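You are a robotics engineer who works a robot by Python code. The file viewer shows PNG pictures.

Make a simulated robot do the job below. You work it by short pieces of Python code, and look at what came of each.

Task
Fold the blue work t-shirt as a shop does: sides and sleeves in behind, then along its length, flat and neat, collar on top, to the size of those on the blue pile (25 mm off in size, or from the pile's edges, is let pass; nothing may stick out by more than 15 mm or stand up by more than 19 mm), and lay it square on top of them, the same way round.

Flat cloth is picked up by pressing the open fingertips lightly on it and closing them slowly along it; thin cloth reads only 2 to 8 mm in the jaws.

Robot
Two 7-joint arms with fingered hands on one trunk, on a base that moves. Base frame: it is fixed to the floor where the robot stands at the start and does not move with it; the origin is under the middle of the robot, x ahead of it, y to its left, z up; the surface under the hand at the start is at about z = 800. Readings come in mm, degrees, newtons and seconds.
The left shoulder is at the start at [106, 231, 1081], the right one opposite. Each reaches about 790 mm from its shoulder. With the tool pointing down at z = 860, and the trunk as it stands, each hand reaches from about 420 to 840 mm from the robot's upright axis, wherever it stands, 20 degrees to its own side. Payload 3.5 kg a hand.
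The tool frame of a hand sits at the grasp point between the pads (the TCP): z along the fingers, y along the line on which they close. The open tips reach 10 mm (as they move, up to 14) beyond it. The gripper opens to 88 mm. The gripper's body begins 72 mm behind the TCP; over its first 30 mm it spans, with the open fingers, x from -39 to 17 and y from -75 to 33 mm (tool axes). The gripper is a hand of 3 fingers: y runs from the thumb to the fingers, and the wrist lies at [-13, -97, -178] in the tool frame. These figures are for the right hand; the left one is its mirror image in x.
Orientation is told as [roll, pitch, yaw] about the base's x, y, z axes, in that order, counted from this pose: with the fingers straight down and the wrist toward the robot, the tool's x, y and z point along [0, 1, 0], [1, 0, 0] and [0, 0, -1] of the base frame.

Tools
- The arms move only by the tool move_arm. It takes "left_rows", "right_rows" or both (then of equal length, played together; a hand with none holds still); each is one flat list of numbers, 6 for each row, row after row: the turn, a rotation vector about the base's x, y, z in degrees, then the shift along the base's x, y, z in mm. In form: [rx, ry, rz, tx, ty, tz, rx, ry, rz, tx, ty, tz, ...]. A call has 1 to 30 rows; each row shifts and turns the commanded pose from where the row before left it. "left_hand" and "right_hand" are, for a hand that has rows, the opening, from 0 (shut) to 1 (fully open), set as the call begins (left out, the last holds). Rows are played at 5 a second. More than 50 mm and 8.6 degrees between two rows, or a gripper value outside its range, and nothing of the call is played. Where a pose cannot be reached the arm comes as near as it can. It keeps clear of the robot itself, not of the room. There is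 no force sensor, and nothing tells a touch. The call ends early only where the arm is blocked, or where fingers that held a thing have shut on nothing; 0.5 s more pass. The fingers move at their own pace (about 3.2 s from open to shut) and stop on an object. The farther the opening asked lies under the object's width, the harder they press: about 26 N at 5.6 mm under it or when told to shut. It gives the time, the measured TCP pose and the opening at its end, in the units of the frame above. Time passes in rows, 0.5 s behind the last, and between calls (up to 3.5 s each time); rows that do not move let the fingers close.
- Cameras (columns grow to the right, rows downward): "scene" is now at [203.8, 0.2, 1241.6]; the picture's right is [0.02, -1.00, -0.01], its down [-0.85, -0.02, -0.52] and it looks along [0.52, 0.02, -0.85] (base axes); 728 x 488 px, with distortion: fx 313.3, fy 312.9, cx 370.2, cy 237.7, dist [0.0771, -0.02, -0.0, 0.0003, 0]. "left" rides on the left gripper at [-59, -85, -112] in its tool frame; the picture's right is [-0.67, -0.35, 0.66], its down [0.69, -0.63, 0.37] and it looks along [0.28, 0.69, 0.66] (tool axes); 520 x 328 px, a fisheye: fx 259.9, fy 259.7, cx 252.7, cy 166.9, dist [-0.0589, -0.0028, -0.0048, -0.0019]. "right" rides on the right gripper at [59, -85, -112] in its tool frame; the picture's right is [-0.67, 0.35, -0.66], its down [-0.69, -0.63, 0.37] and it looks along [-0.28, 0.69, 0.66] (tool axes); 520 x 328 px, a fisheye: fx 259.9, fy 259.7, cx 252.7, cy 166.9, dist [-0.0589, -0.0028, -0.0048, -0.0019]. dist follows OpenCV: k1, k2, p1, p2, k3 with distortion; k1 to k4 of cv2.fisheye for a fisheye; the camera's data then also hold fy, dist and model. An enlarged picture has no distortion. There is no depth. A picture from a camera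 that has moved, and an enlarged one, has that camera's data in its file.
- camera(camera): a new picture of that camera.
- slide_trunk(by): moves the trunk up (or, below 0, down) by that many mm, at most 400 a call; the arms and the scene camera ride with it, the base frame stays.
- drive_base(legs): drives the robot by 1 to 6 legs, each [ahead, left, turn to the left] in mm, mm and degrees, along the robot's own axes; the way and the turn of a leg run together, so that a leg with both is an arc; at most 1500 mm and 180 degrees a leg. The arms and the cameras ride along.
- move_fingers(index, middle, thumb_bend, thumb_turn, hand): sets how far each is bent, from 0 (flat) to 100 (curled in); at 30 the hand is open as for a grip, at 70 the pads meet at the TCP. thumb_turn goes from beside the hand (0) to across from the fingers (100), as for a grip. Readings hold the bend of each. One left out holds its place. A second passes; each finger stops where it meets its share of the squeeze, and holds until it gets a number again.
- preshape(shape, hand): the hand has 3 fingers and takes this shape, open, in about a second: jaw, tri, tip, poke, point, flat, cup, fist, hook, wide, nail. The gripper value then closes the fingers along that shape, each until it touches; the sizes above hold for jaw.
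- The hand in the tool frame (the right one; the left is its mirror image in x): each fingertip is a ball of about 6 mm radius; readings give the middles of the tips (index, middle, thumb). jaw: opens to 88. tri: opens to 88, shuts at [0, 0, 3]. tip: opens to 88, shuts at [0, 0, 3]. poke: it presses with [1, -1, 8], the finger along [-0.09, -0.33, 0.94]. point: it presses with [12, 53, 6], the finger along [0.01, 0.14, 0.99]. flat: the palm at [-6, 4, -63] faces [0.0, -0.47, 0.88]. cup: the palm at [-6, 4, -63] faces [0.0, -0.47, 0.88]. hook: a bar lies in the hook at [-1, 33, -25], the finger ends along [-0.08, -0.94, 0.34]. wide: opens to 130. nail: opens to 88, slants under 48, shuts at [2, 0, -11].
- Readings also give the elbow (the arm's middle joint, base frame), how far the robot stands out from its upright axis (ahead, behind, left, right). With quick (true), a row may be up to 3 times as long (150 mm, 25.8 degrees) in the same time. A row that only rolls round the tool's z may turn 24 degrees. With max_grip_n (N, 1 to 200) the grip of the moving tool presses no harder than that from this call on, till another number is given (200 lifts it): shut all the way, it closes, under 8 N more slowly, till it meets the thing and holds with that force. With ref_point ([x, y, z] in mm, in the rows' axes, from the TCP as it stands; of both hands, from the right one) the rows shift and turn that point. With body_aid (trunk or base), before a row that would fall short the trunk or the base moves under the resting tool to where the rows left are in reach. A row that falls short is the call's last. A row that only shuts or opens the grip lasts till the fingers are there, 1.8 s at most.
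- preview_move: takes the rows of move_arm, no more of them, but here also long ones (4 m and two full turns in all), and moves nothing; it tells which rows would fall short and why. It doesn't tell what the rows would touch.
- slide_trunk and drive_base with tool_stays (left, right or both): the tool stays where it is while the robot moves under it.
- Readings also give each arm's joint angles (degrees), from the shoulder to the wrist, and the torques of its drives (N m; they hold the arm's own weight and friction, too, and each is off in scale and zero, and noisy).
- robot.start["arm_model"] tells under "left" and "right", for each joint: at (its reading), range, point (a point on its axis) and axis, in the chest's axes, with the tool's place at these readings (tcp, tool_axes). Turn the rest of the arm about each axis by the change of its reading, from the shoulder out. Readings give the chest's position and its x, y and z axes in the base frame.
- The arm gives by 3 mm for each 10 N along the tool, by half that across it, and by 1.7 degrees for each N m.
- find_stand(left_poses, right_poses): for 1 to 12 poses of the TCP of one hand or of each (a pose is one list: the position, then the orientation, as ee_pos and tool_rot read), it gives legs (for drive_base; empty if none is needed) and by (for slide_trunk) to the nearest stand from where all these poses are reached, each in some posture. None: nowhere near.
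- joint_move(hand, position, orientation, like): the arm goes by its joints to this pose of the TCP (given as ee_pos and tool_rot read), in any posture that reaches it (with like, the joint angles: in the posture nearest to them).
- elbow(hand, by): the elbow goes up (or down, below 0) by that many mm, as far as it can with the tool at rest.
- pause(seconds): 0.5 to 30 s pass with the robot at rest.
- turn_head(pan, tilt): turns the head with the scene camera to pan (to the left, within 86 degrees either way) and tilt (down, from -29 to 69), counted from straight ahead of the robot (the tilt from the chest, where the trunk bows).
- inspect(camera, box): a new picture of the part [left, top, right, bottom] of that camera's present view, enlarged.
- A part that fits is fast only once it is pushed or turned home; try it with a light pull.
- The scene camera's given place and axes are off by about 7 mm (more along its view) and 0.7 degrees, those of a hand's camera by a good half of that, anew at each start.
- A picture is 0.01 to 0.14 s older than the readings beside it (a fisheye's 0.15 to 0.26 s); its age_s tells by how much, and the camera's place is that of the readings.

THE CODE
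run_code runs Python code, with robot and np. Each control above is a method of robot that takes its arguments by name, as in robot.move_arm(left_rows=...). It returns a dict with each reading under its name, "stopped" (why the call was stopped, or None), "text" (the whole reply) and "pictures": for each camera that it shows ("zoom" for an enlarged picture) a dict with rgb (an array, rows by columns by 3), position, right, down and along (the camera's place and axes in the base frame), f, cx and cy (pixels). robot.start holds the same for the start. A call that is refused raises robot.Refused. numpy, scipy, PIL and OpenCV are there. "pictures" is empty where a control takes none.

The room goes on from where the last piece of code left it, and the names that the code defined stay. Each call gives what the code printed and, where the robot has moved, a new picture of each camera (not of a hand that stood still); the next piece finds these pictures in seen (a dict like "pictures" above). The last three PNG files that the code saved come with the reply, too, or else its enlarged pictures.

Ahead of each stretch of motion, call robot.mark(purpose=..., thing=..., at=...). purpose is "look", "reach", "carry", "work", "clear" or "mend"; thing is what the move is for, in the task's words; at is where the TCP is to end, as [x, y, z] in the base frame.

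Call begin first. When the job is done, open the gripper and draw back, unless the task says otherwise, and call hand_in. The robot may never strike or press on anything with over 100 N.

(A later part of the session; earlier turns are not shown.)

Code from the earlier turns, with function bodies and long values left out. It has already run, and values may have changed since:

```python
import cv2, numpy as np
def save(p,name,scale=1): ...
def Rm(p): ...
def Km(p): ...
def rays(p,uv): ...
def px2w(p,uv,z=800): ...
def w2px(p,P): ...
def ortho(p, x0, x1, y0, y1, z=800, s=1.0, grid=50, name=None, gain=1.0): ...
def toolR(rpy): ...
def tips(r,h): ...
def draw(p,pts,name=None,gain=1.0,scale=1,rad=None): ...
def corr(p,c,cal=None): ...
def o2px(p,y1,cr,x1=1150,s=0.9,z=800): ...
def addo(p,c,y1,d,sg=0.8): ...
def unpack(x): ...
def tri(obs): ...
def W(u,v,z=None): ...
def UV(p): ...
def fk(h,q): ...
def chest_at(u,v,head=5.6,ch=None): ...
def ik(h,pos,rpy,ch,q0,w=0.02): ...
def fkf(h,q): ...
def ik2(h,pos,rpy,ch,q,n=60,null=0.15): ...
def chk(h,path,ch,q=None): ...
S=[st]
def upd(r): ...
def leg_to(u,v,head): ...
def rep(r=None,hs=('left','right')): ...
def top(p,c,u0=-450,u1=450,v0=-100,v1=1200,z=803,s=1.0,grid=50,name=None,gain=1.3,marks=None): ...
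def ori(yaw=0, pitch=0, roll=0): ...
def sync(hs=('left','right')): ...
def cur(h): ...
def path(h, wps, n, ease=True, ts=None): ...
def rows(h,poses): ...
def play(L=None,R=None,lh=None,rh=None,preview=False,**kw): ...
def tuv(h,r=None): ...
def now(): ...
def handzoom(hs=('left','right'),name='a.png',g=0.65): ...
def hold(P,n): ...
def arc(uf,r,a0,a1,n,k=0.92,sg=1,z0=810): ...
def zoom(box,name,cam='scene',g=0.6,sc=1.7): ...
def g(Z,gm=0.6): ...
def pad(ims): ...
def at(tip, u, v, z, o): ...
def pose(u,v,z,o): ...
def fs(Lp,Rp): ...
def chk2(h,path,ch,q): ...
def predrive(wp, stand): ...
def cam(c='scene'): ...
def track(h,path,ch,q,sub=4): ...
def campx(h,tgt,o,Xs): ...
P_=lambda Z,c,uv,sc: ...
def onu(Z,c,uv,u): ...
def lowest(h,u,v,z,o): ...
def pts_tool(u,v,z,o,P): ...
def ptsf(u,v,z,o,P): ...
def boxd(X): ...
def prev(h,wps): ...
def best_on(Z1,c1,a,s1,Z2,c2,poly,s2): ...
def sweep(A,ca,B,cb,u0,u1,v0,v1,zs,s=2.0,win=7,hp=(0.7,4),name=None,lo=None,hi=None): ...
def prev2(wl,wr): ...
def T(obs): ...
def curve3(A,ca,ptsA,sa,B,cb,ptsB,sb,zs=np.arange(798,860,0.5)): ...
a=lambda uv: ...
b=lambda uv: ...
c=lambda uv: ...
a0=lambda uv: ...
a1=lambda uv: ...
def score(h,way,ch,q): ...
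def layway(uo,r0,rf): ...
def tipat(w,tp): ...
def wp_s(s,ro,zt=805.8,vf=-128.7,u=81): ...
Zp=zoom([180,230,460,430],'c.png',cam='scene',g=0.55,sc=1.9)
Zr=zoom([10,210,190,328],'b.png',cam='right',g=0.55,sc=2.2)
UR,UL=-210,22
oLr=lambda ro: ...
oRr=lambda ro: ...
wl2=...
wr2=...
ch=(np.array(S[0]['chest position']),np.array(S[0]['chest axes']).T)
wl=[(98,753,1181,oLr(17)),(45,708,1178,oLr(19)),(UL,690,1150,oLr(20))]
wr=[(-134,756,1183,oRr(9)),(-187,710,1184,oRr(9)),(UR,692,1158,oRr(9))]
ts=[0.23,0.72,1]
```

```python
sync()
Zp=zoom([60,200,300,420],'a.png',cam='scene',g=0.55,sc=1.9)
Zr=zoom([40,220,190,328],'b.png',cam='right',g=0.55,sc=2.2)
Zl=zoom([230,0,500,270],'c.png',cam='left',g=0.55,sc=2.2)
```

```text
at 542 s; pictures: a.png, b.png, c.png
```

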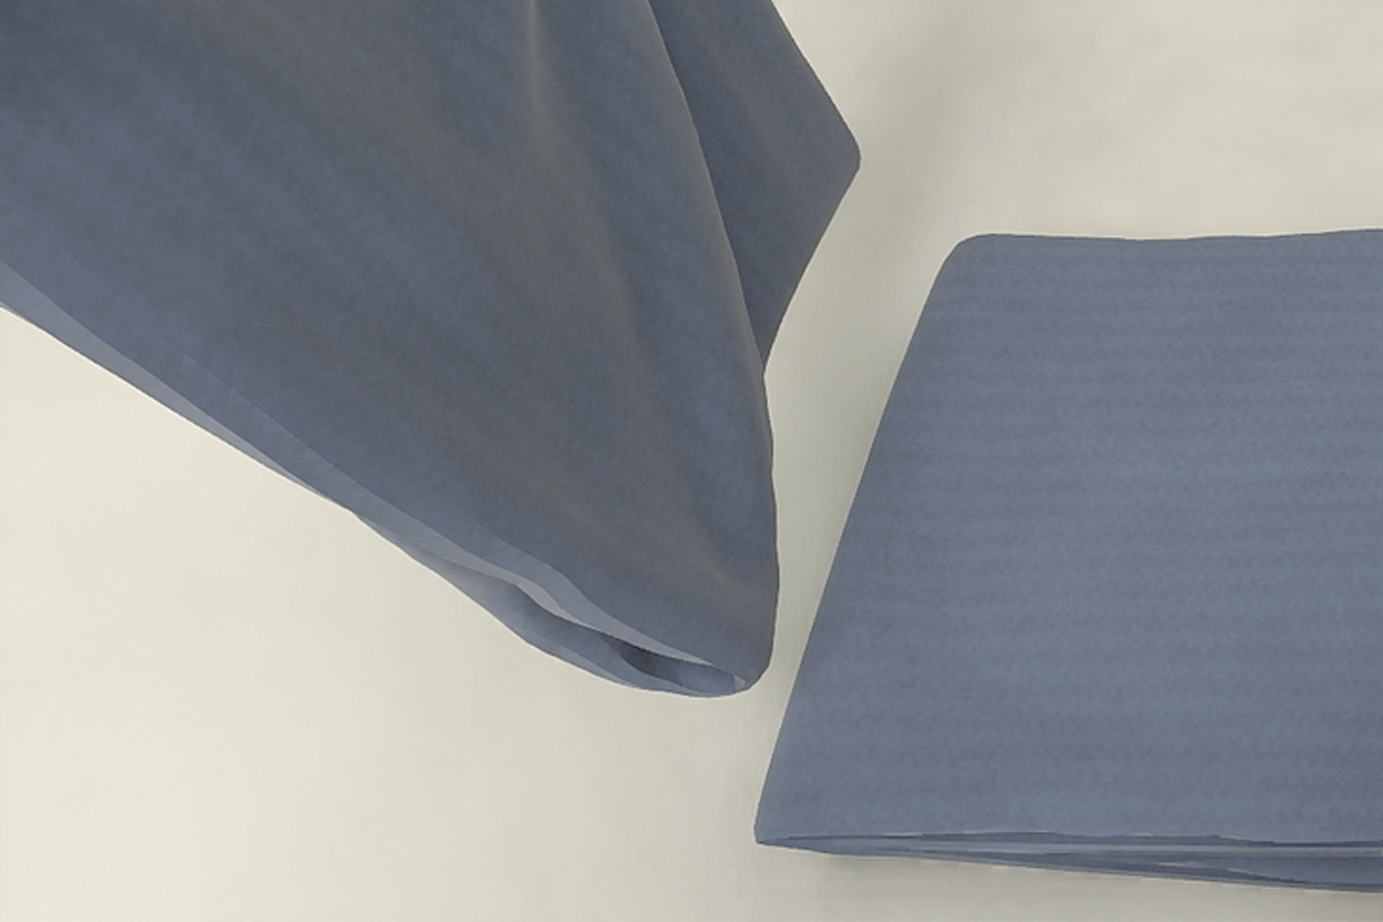

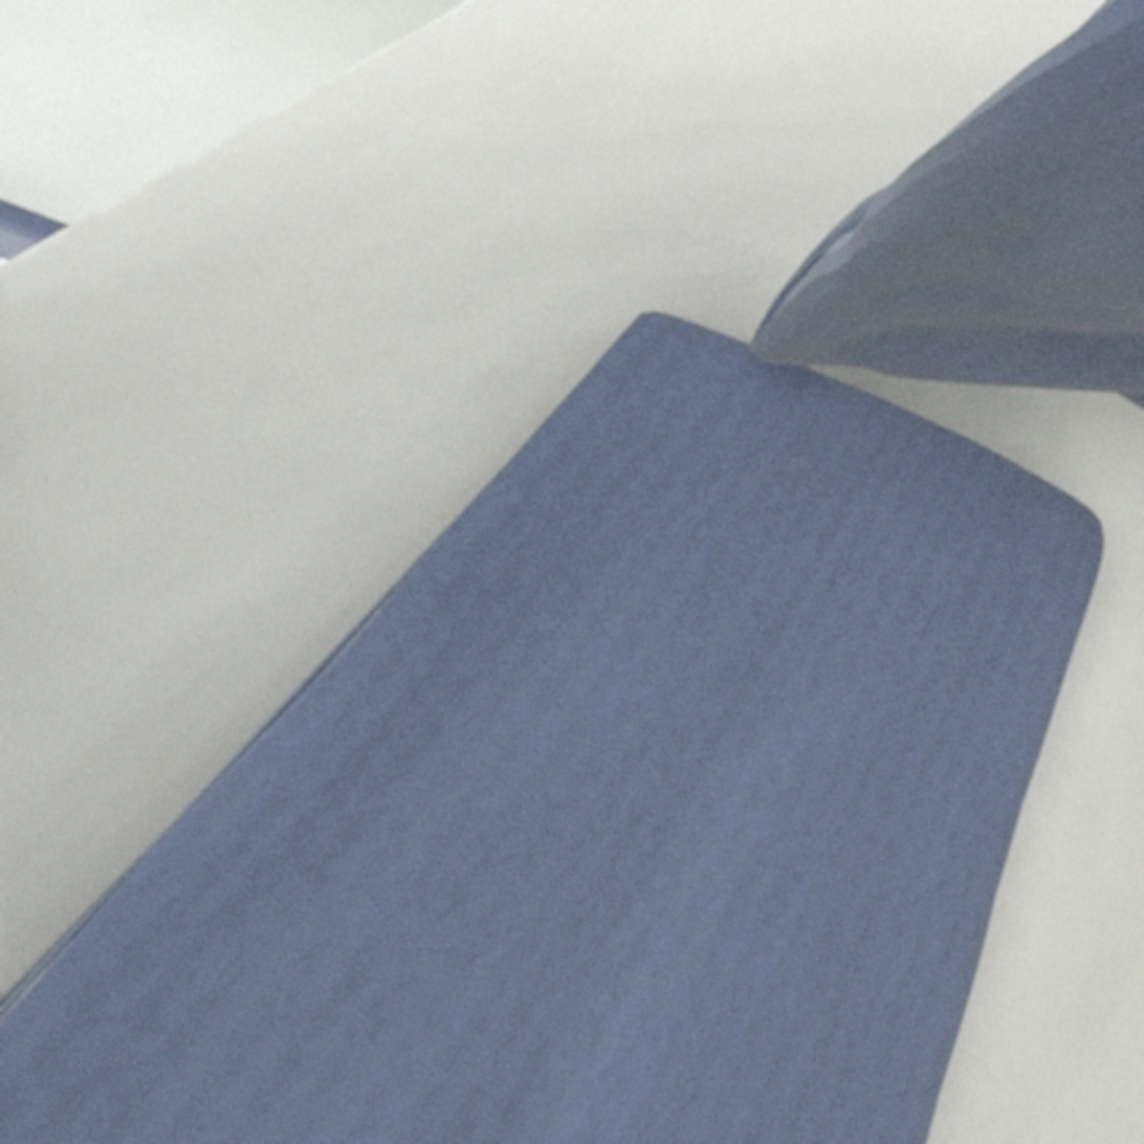

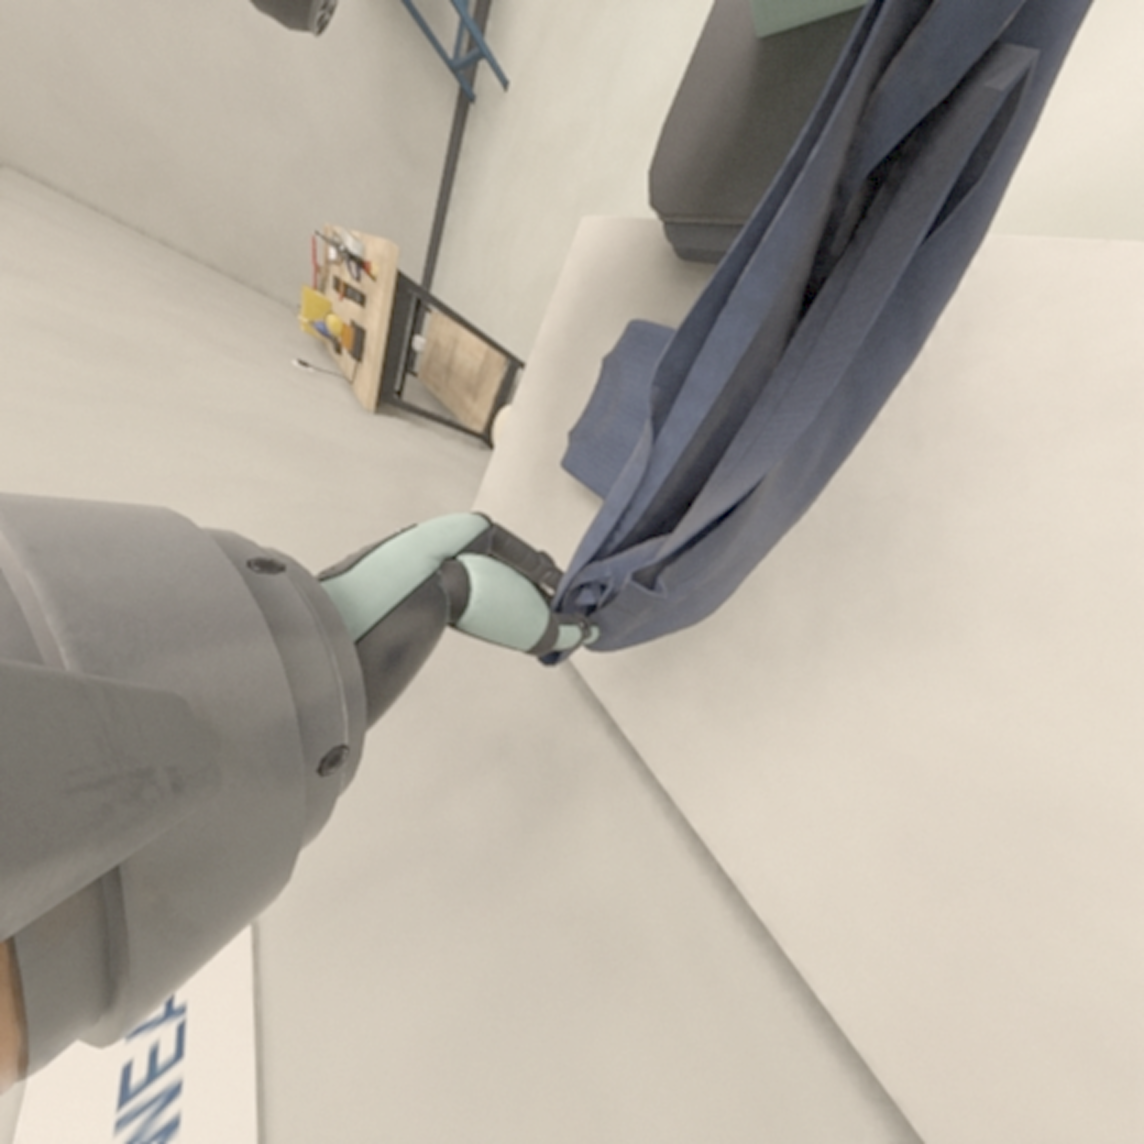

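```python
T([P_(Zp,'scene',(762,678),1.9),P_(Zr,'right',(752,350),2.2)])
q=corr(Zp,'scene')
for uv in [(860,160),(765,375)]: print([(z,UV(px2w(q,[np.array(uv)/1.9],z)[0]).round(0).tolist()) for z in (865,875,885,895)])
print('pile far left',UV(px2w(q,[np.array((960,245))/1.9],850)[0]))
UR,UL=-212,20
wl=[(28,712,1152,oLr(20)),(UL,735,1143,oLr(21)),(UL,786,1133,oLr(23)),(UL,855,1086,oLr(27))]
wr=[(-203,716,1162,oRr(9)),(UR,739,1153,oRr(10)),(UR,791,1142,oRr(13)),(UR,862,1093,oRr(18))]
print(prev2(wl,wr))
```

```text
[-189.2  772.1] 882.6 [0.2, 0.2]
[(865, [76.0, 717.0]), (875, [67.0, 723.0]), (885, [57.0, 730.0]), (895, [48.0, 736.0])]
[(865, [-51.0, 716.0]), (875, [-58.0, 722.0]), (885, [-65.0, 729.0]), (895, [-71.0, 735.0])]
pile far left [ 34.3 773.8]
every row is in reach
at 542 s; pictures: scene
```

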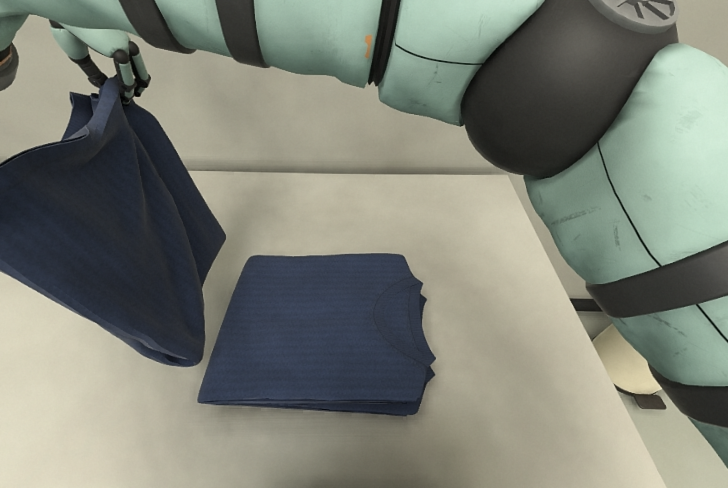

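```python
UR,UL=-215,17
for ro in (16,20,24,28):
    wl=[(27,690,1166,oLr(20)),(UL,684,1134,oLr(21))]
    wr=[(-202,693,1176,oRr(ro-4)),(UR,686,1143,oRr(ro))]
    print(ro,prev2(wl,wr)[:200])
```

```text
16 every row is in reach
20 every row is in reach
24 every row is in reach
28 every row is in reach
at 542 s; pictures: scene
```

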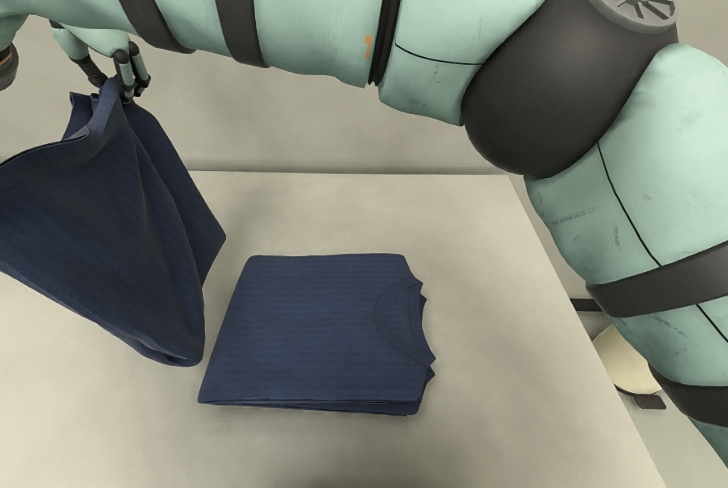

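```python
wl=[(27,690,1166,oLr(20)),(UL,685,1137,oLr(21)),(UL,725,1130,oLr(22)),(UL,800,1126,oLr(24))]
wr=[(-202,693,1176,oRr(15)),(UR,687,1146,oRr(20)),(UR,729,1139,oRr(20)),(UR,806,1134,oRr(21))]
ts=[0.2,0.45,0.68,1]
L=path('left',wl,16,ts=ts); R=path('right',wr,16,ts=ts)
t=robot.preview_move(left_rows=rows('left',L),right_rows=rows('right',R))['text']; print(t[:200])
assert t.startswith('every row')
robot.mark(purpose='carry',thing="blue t-shirt: lay it on the blue pile",at=W(*wr[-1][:3]).tolist())
r=play(L,R)
Zp=zoom([100,170,340,420],'a.png',cam='scene',g=0.55,sc=1.9)
```

```text
every row is in reach
left fingertips at the last pose, as now bent (base frame): [[725.0, -727.0, 1119.0], [741.0, -725.0, 1123.0], [728.0, -714.0, 1127.0]]
right fingertips at the last pose, as now 
t 545.8 stopped None base [-527.5 1017.6] 6.5 chest 1147.8
  left [ 16.4 800.4] 1125.8 [13.7, 24.1, -84.5] w 0.0 q [97.4, 62.6, -58.4, 86.3, 137.9, -111.7, -12.8] tq [13.36, 3.34, 6.49, -1.38, 0.17, 0.07, 0.13]
  right [-215.   806.7] 1133.7 [-0.1, -20.8, 95.6] w 0.0 q [116.6, 30.8, -73.8, 108.5, 98.1, -35.7, 34.9] tq [12.21, 5.71, 4.7, -1.71, -0.09, 0.49, 0.04]
   left meas-cmd [-0.6 -0.5 -0.2] tips [[-5.6, 5.1, 4.1], [9.9, 3.7, 3.9], [-1.2, -10.4, 2.9]]
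   right meas-cmd [ 0.  -0.7 -0.3] tips [[4.9, 2.5, 2.5], [-10.9, 4.7, 4.3], [-0.2, -10.8, 2.8]]
at 546 s; pictures: scene, right, left, a.png
```

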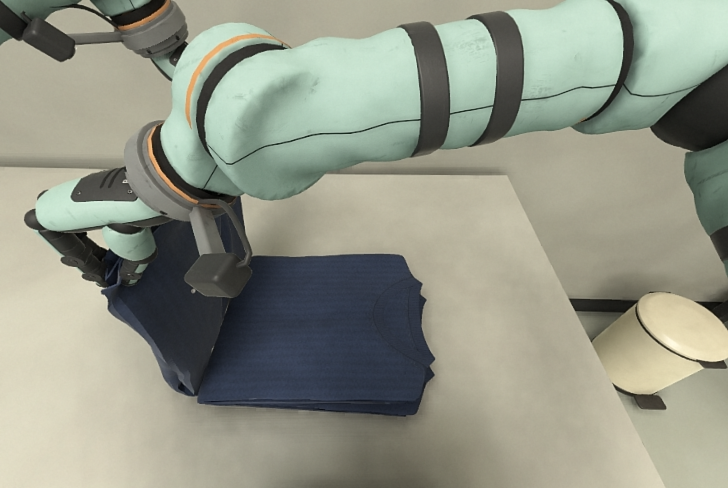

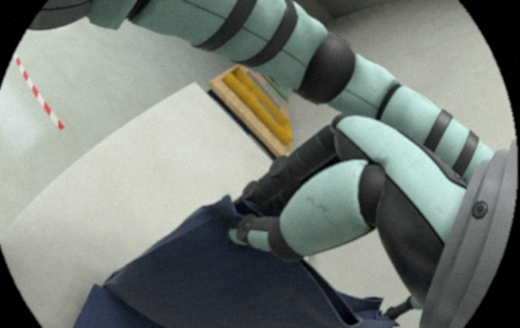

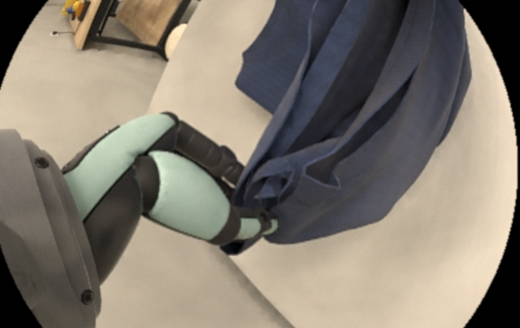

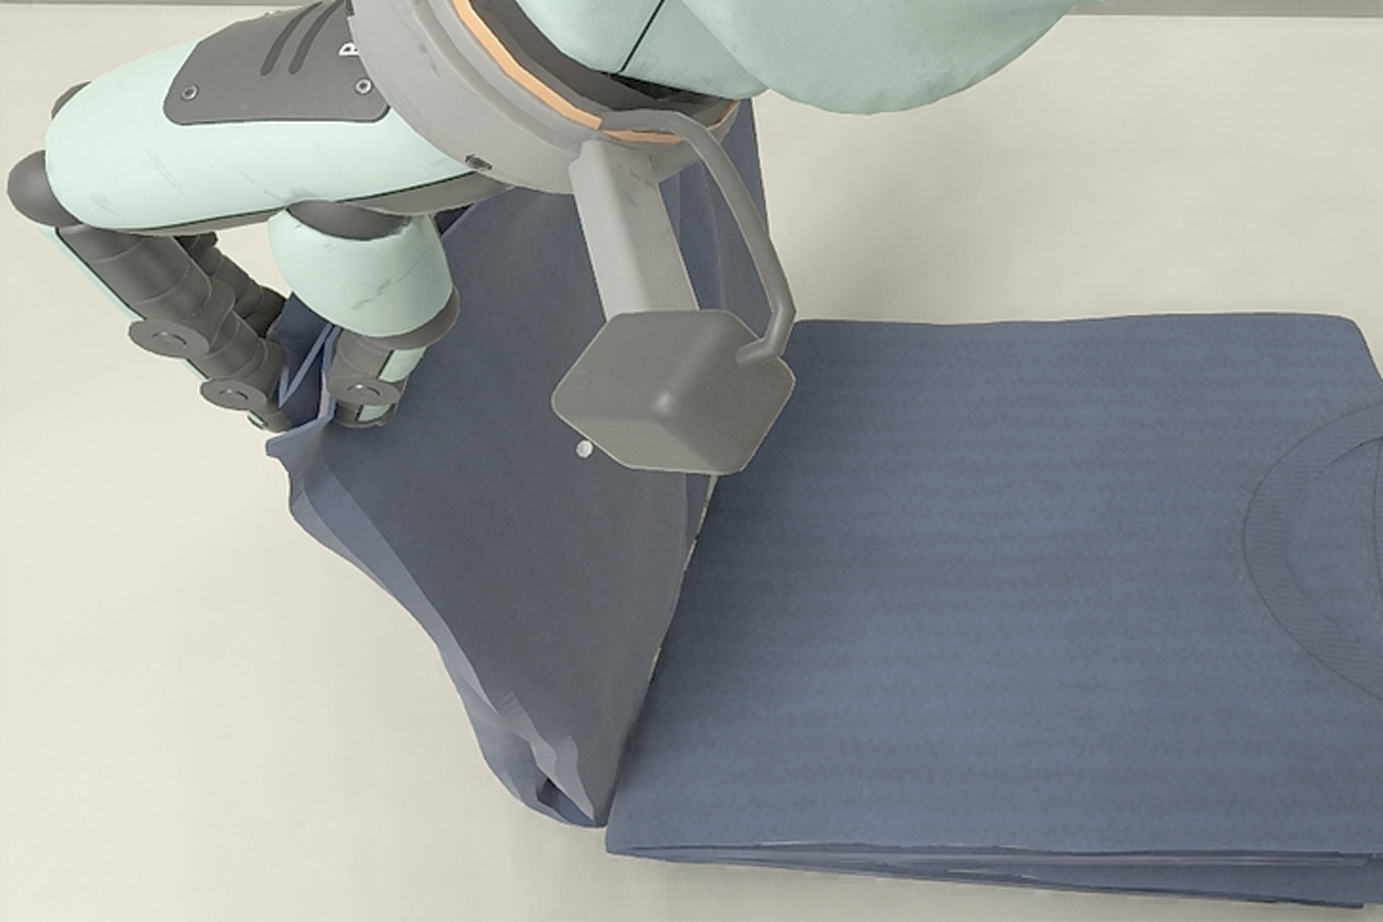

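```python
wl=[(UL+1,866,1088,oLr(28)),(UL+3,934,1024,oLr(33))]
wr=[(UR+1,873,1095,oRr(24)),(UR+3,941,1029,oRr(28))]
L=path('left',wl,11); R=path('right',wr,11)
t=robot.preview_move(left_rows=rows('left',L),right_rows=rows('right',R))['text']; print(t[:60])
assert t.startswith('every row')
robot.mark(purpose='carry',thing="blue t-shirt: lay it on the blue pile",at=W(*wr[-1][:3]).tolist())
r=play(L,R)
Zp=zoom([130,200,400,440],'a.png',cam='scene',g=0.55,sc=1.9)
```

```text
every row is in reach
left fingertips at the last pose, as n
t 549.5 stopped None base [-527.5 1017.6] 6.5 chest 1147.8
  left [ 19.5 933.7] 1023.4 [13.8, 32.7, -84.6] w 0.0 q [97.1, 40.4, -68.0, 84.2, 120.1, -105.0, -1.1] tq [14.0, 4.42, 6.84, -0.56, 0.1, 0.04, 0.1]
  right [-211.4  942.9] 1029.7 [0.0, -27.7, 95.7] w 0.0 q [89.7, 53.7, -76.2, 133.4, 72.1, -24.5, 31.5] tq [11.26, 4.08, 4.03, 0.24, -0.05, 0.53, 0.05]
   left meas-cmd [-0.5  0.3 -0.6] tips [[-5.6, 5.1, 3.0], [9.9, 3.7, 3.9], [-0.2, -10.3, 4.2]]
   right meas-cmd [ 0.8 -1.8  0.7] tips [[6.6, 2.3, 3.5], [-10.9, 4.7, 4.3], [0.2, -10.0, 3.1]]
at 550 s; pictures: scene, right, left, a.png
```

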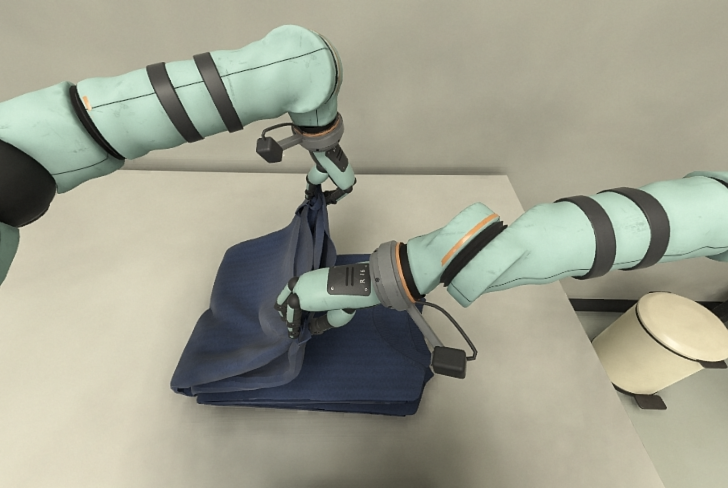

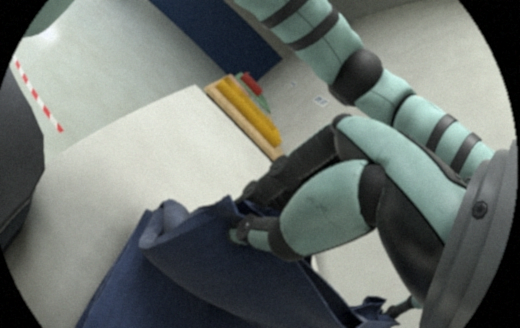

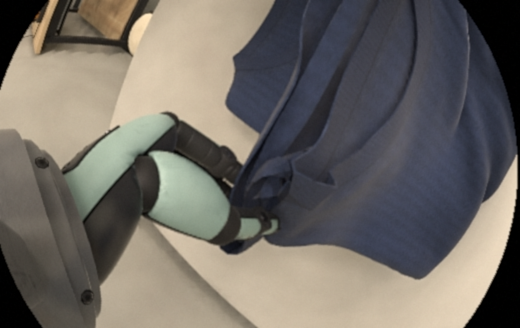

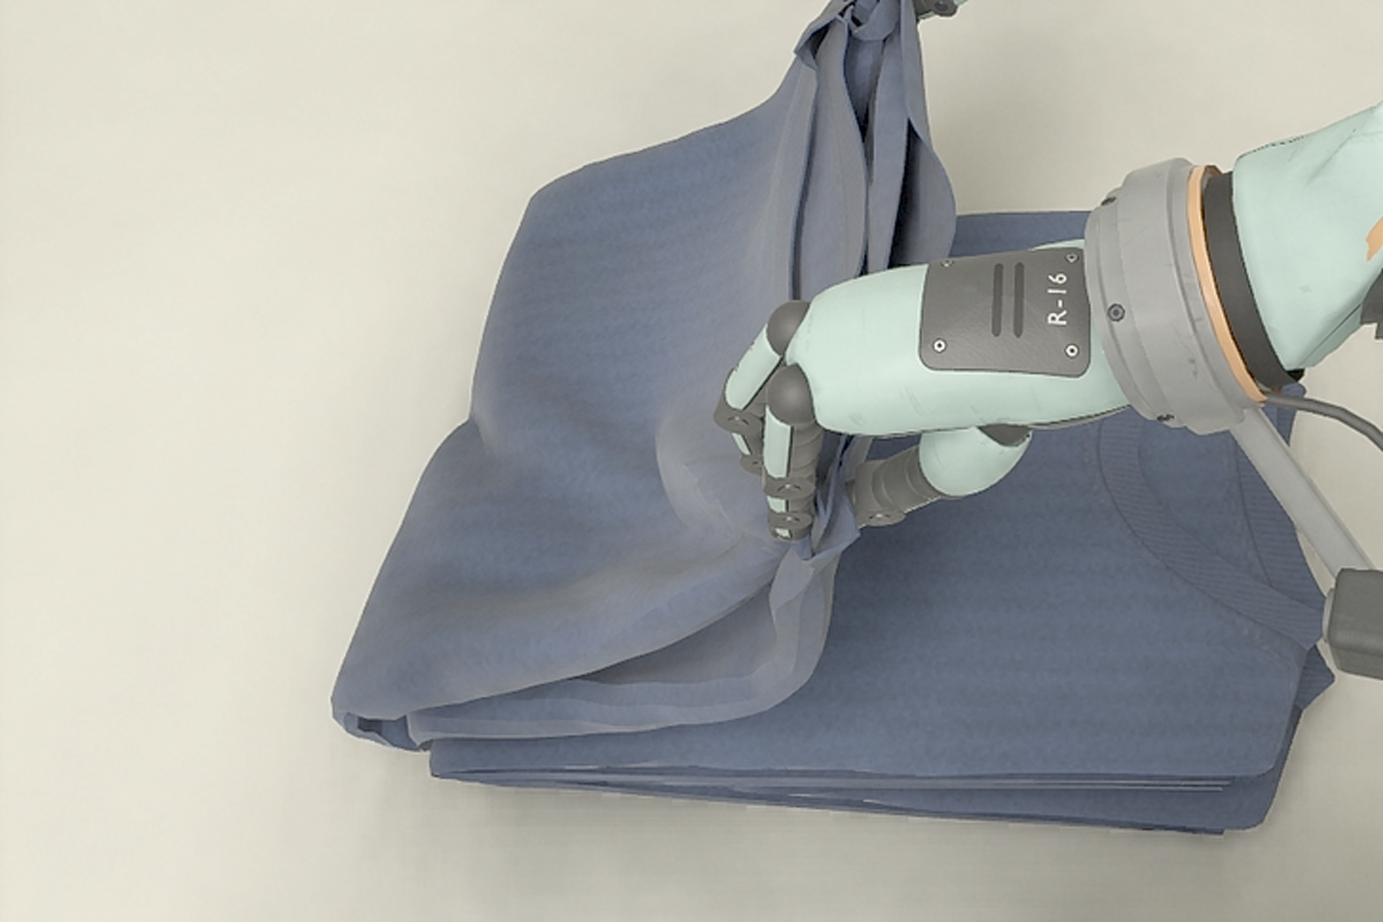

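```python
Zc=zoom([155,350,245,415],'a.png',cam='scene',g=0.5,sc=1.9)
Zl=zoom([280,60,520,310],'b.png',cam='left',g=0.55,sc=2.2)
Zr=zoom([90,180,240,320],'c.png',cam='right',g=0.5,sc=2.2)
```

```text
at 550 s; pictures: a.png, b.png, c.png
```

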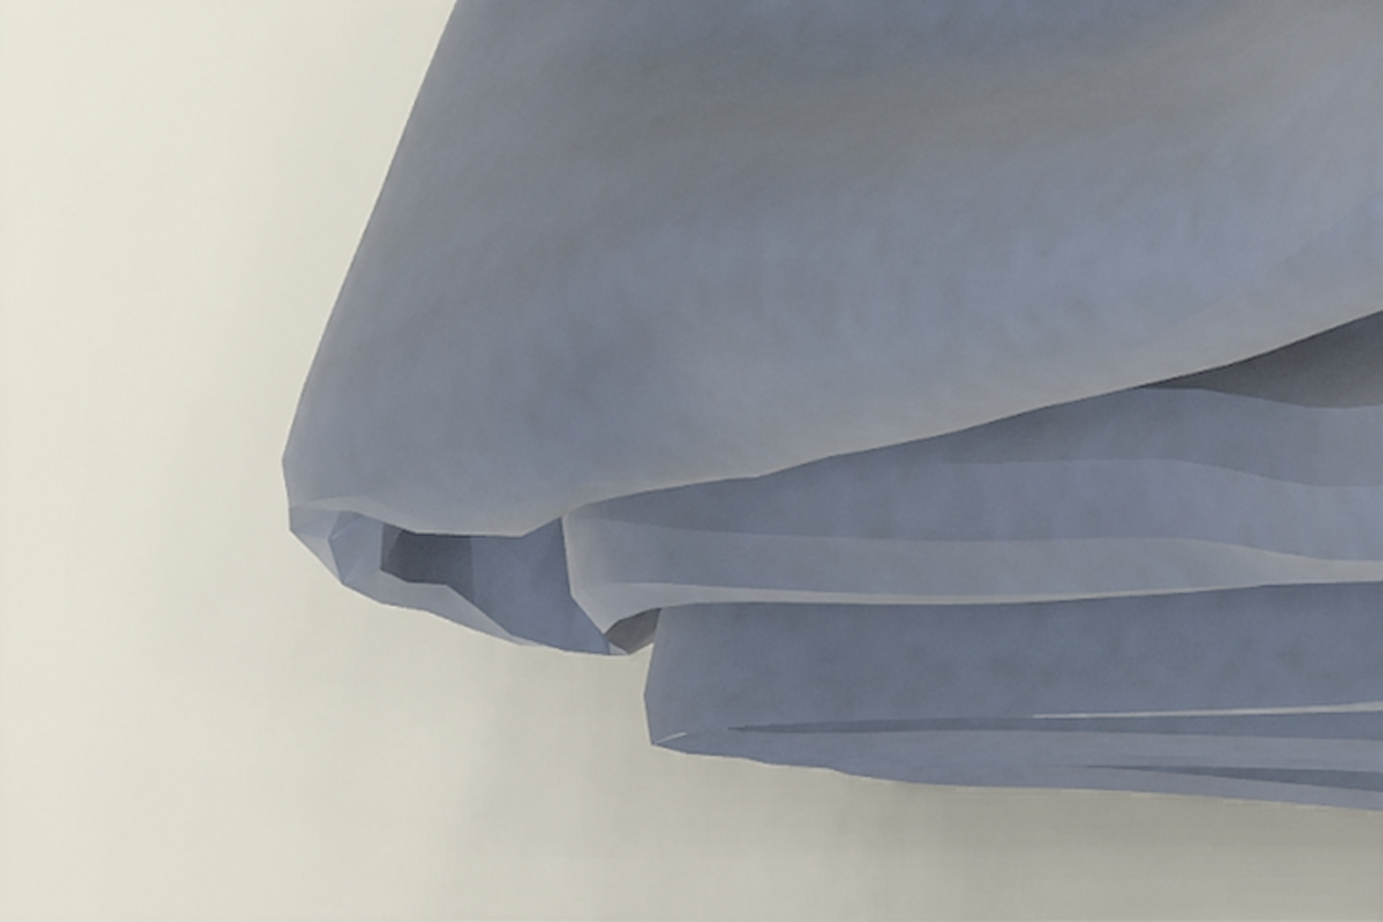

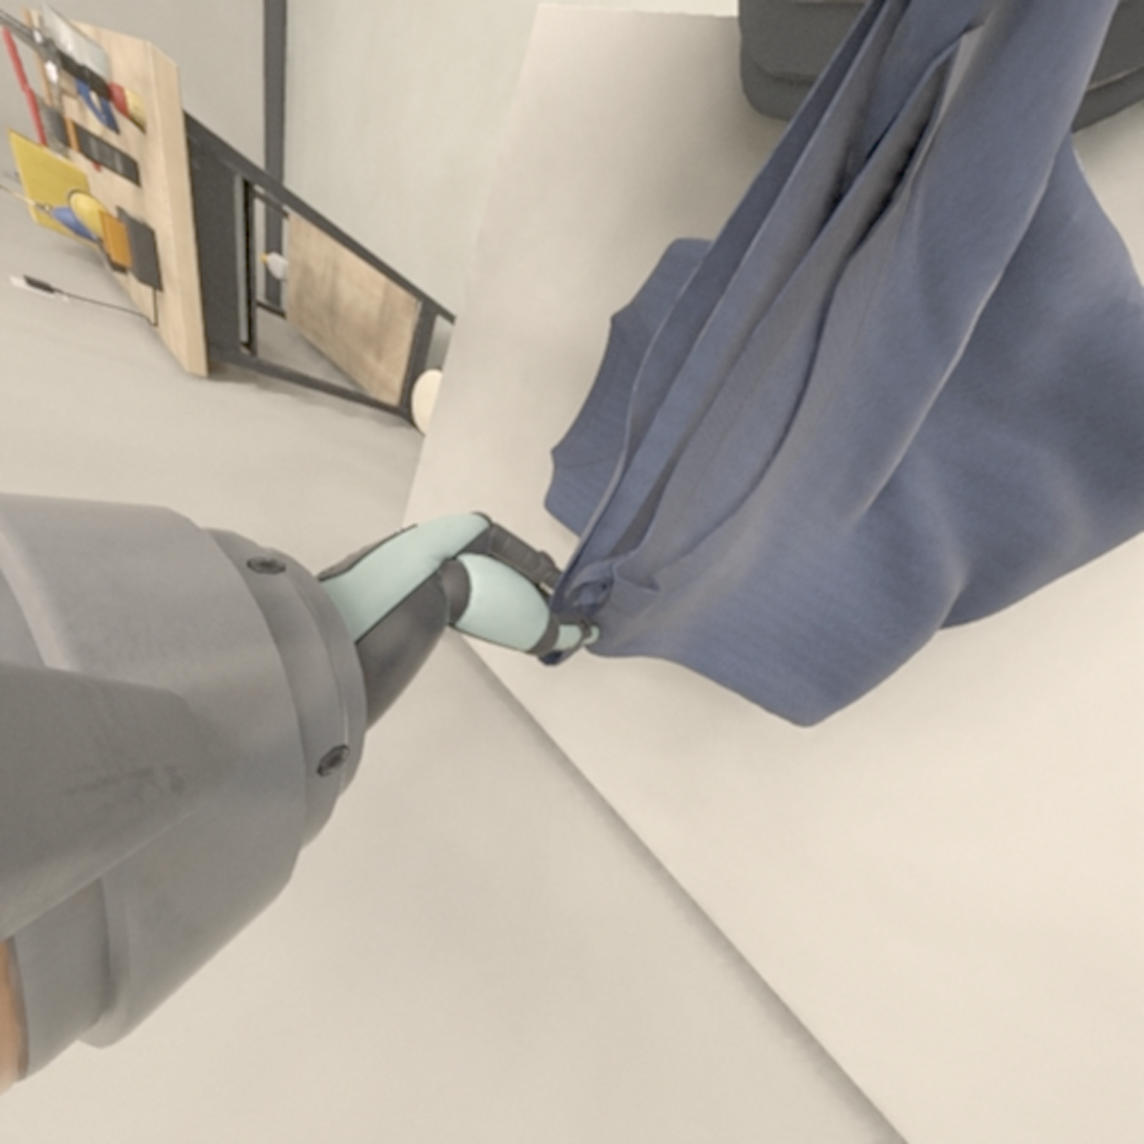

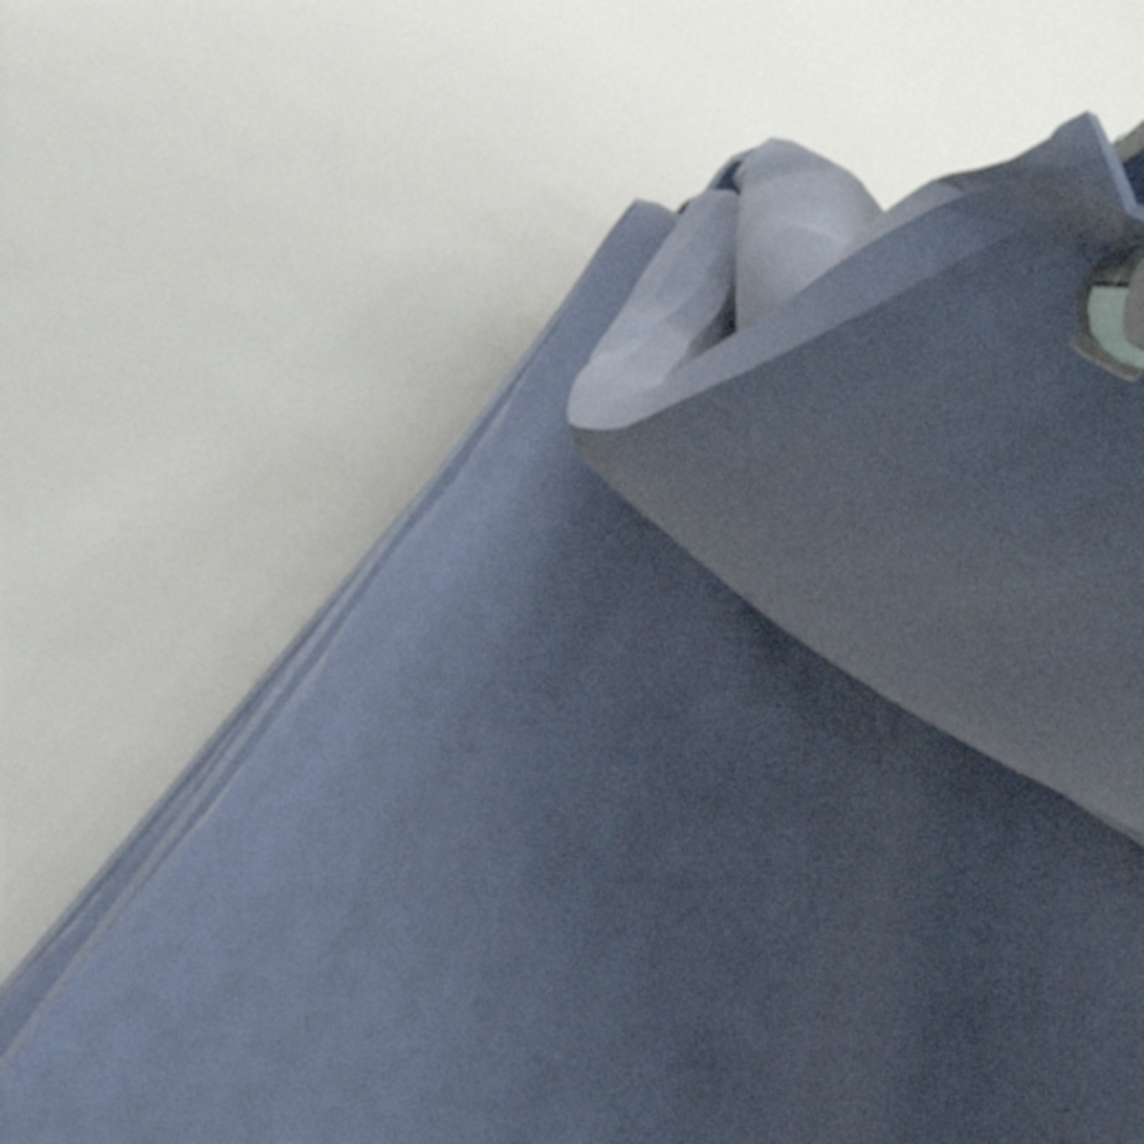

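```python
UR,UL=-212,20
wl=[(UL,1000,966,oLr(37)),(UL,1044,922,oLr(40)),(UL,1062,894,oLr(41))]
wr=[(UR,1008,969,oRr(32)),(UR,1052,923,oRr(35)),(UR,1070,894,oRr(36))]
L=path('left',wl,14); R=path('right',wr,14)
t=robot.preview_move(left_rows=rows('left',L),right_rows=rows('right',R))['text']; print(t[:260])
assert t.startswith('every row')
robot.mark(purpose='carry',thing="blue t-shirt: lay it on the blue pile",at=W(*wr[-1][:3]).tolist())
r=play(L,R)
print(UV(np.array(r['right_elbow'])),r['right_elbow'][2])
Zp=zoom([170,210,470,430],'a.png',cam='scene',g=0.55,sc=1.9)
top(Zp,'scene',-270,100,720,1180,z=880,s=2.8,grid=25,name='b.png',gain=2);
```

```text
every row is in reach
left fingertips at the last pose, as now bent (base frame): [[754.0, -987.0, 887.0], [769.0, -985.0, 891.0], [758.0, -975.0, 897.0]]
right fingertips at the last pose, as now bent (base frame): [[523.0, -1013.0, 893.0], [539.0, -1009.0, 8
t 554.0 stopped None base [-527.5 1017.6] 6.5 chest 1147.8
  left [  19.7 1062.4] 894.0 [14.1, 40.9, -84.4] w 0.0 q [94.3, 8.2, -76.5, 54.2, 104.6, -98.3, -3.3] tq [14.3, 3.97, 5.37, 0.06, 0.11, 0.05, 0.1]
  right [-212.2 1070.3] 893.4 [-0.3, -35.7, 95.8] w 0.0 q [85.9, 69.1, -114.7, 129.4, 47.7, 23.4, 0.9] tq [9.13, 4.95, 3.0, 1.47, 0.11, 0.55, 0.02]
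   left meas-cmd [-0.2 -0.4  0. ] tips [[-4.9, 5.3, 4.1], [10.4, 1.7, 4.8], [-0.8, -11.0, 3.1]]
   right meas-cmd [-0.1 -0.3 -0.6] tips [[5.9, 1.8, 3.4], [-10.9, 4.7, 4.3], [0.2, -10.0, 3.1]]
[-241.9 1468.4] 1169.0
at 554 s; pictures: scene, right, left, a.png, b.png
```

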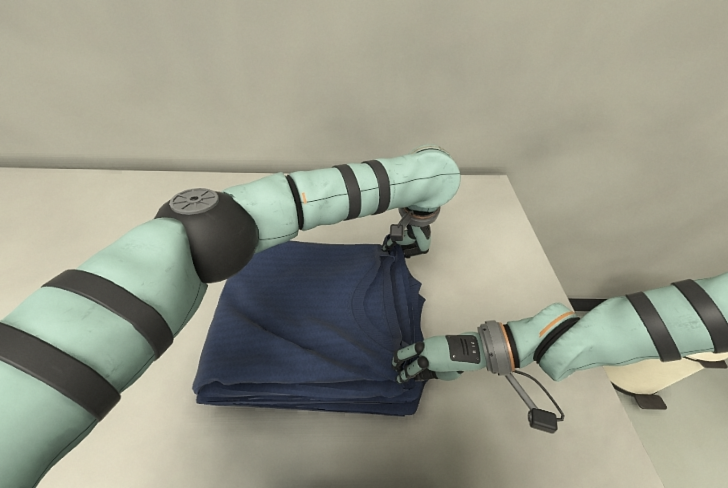

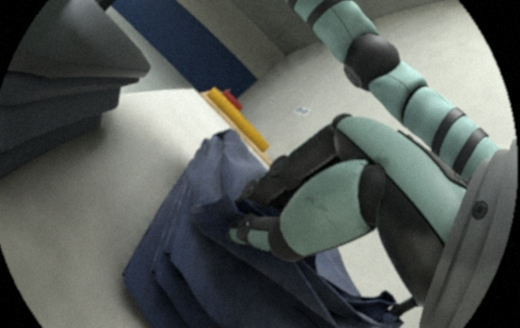

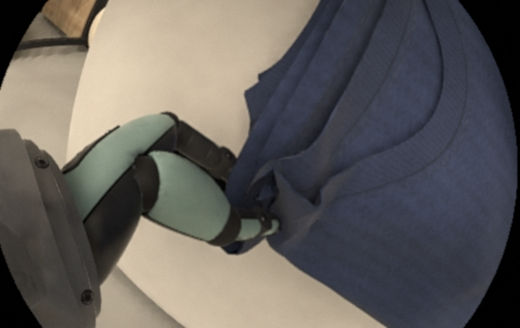

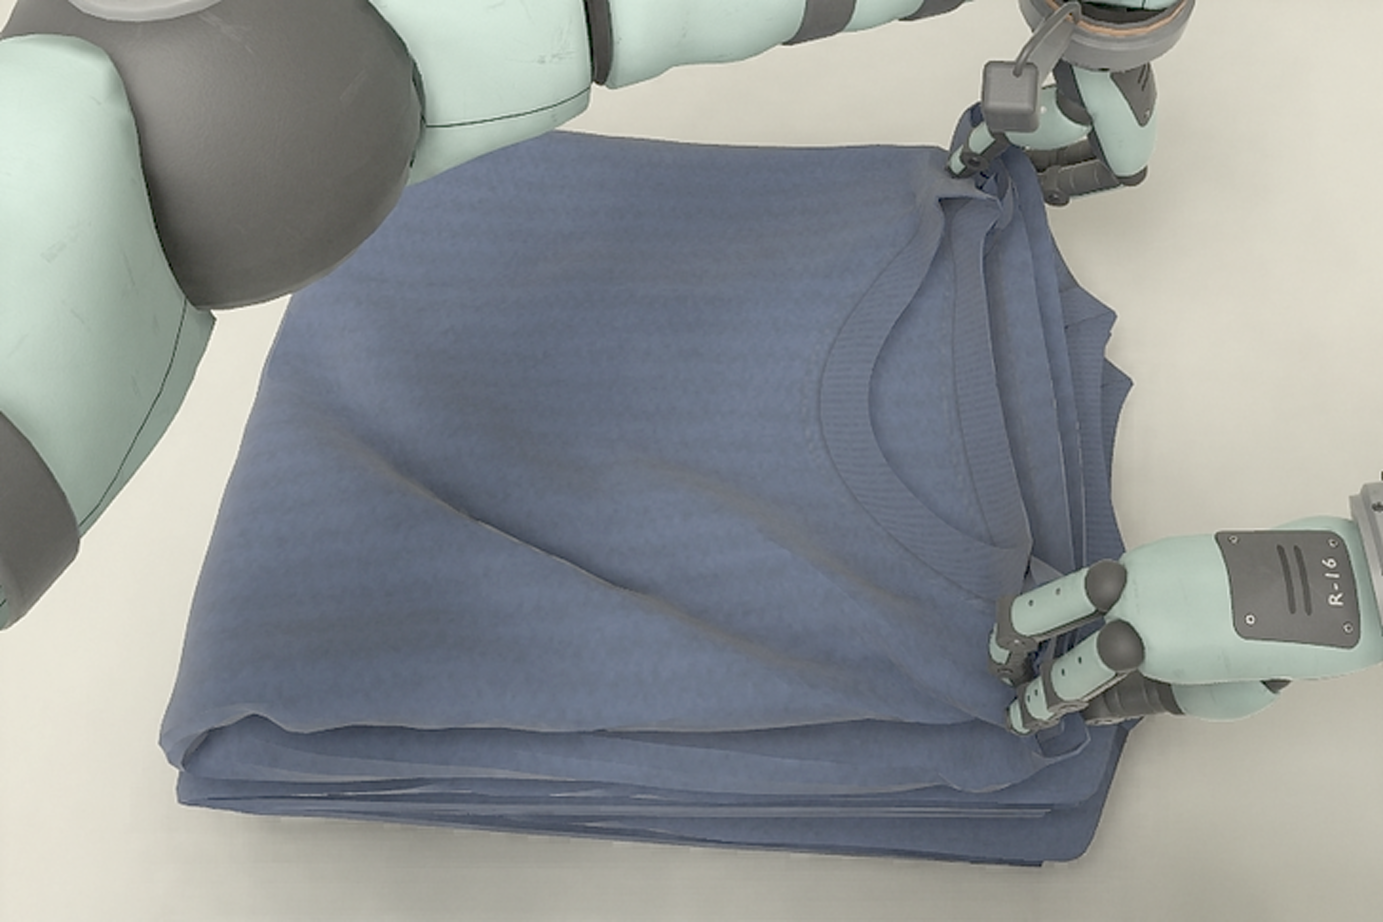

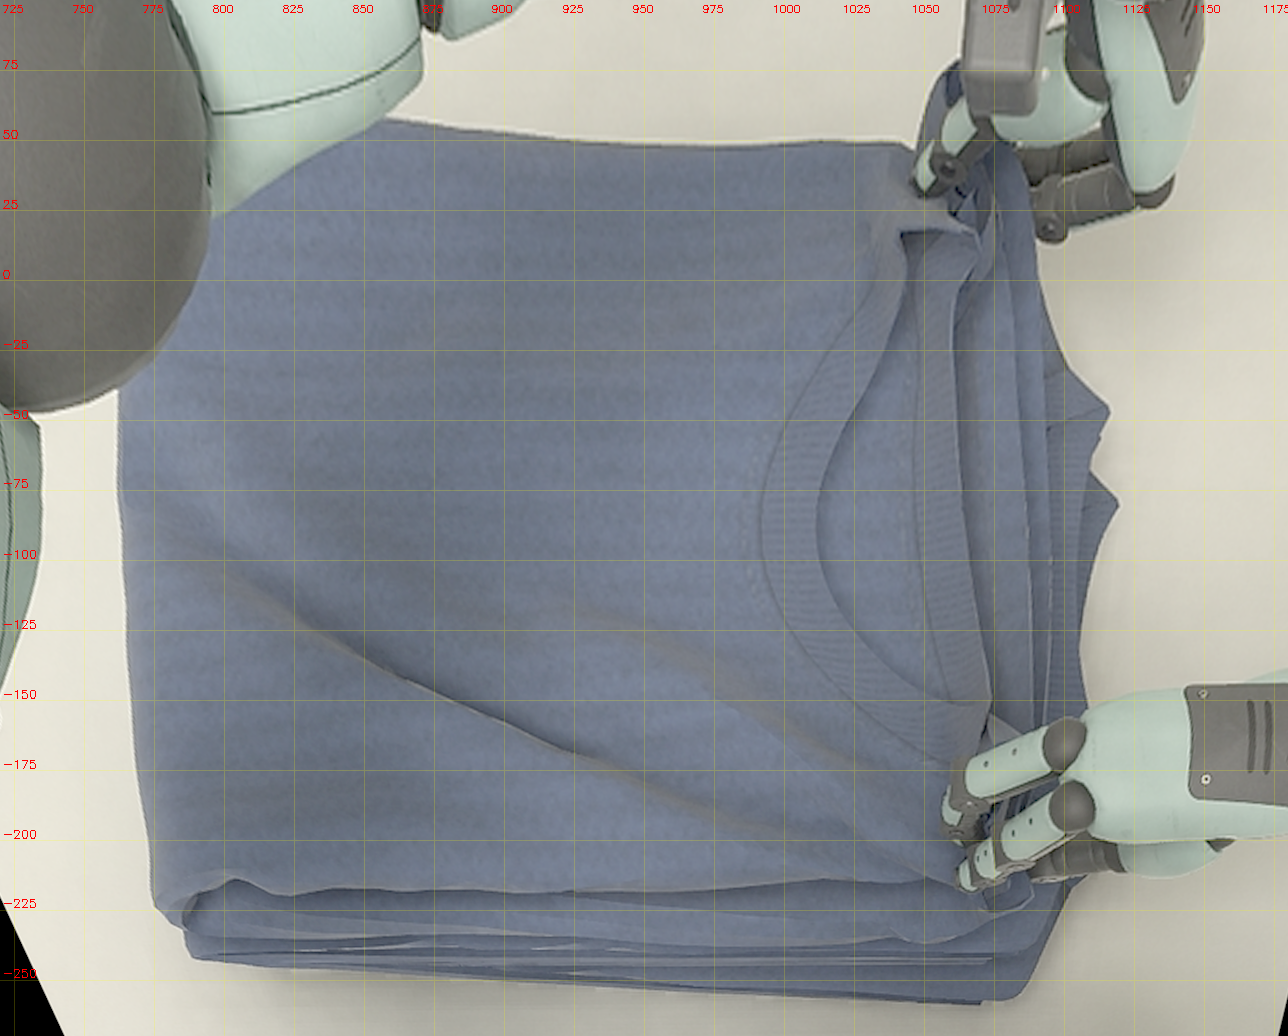

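```python
Zl=zoom([220,0,520,328],'a.png',cam='left',g=0.55,sc=2.2)
Zr=zoom([110,110,330,328],'b.png',cam='right',g=0.5,sc=2.2)
Zc=zoom([345,215,445,315],'c.png',cam='scene',g=0.5,sc=1.9)
```

```text
at 560 s; pictures: a.png, b.png, c.png
```

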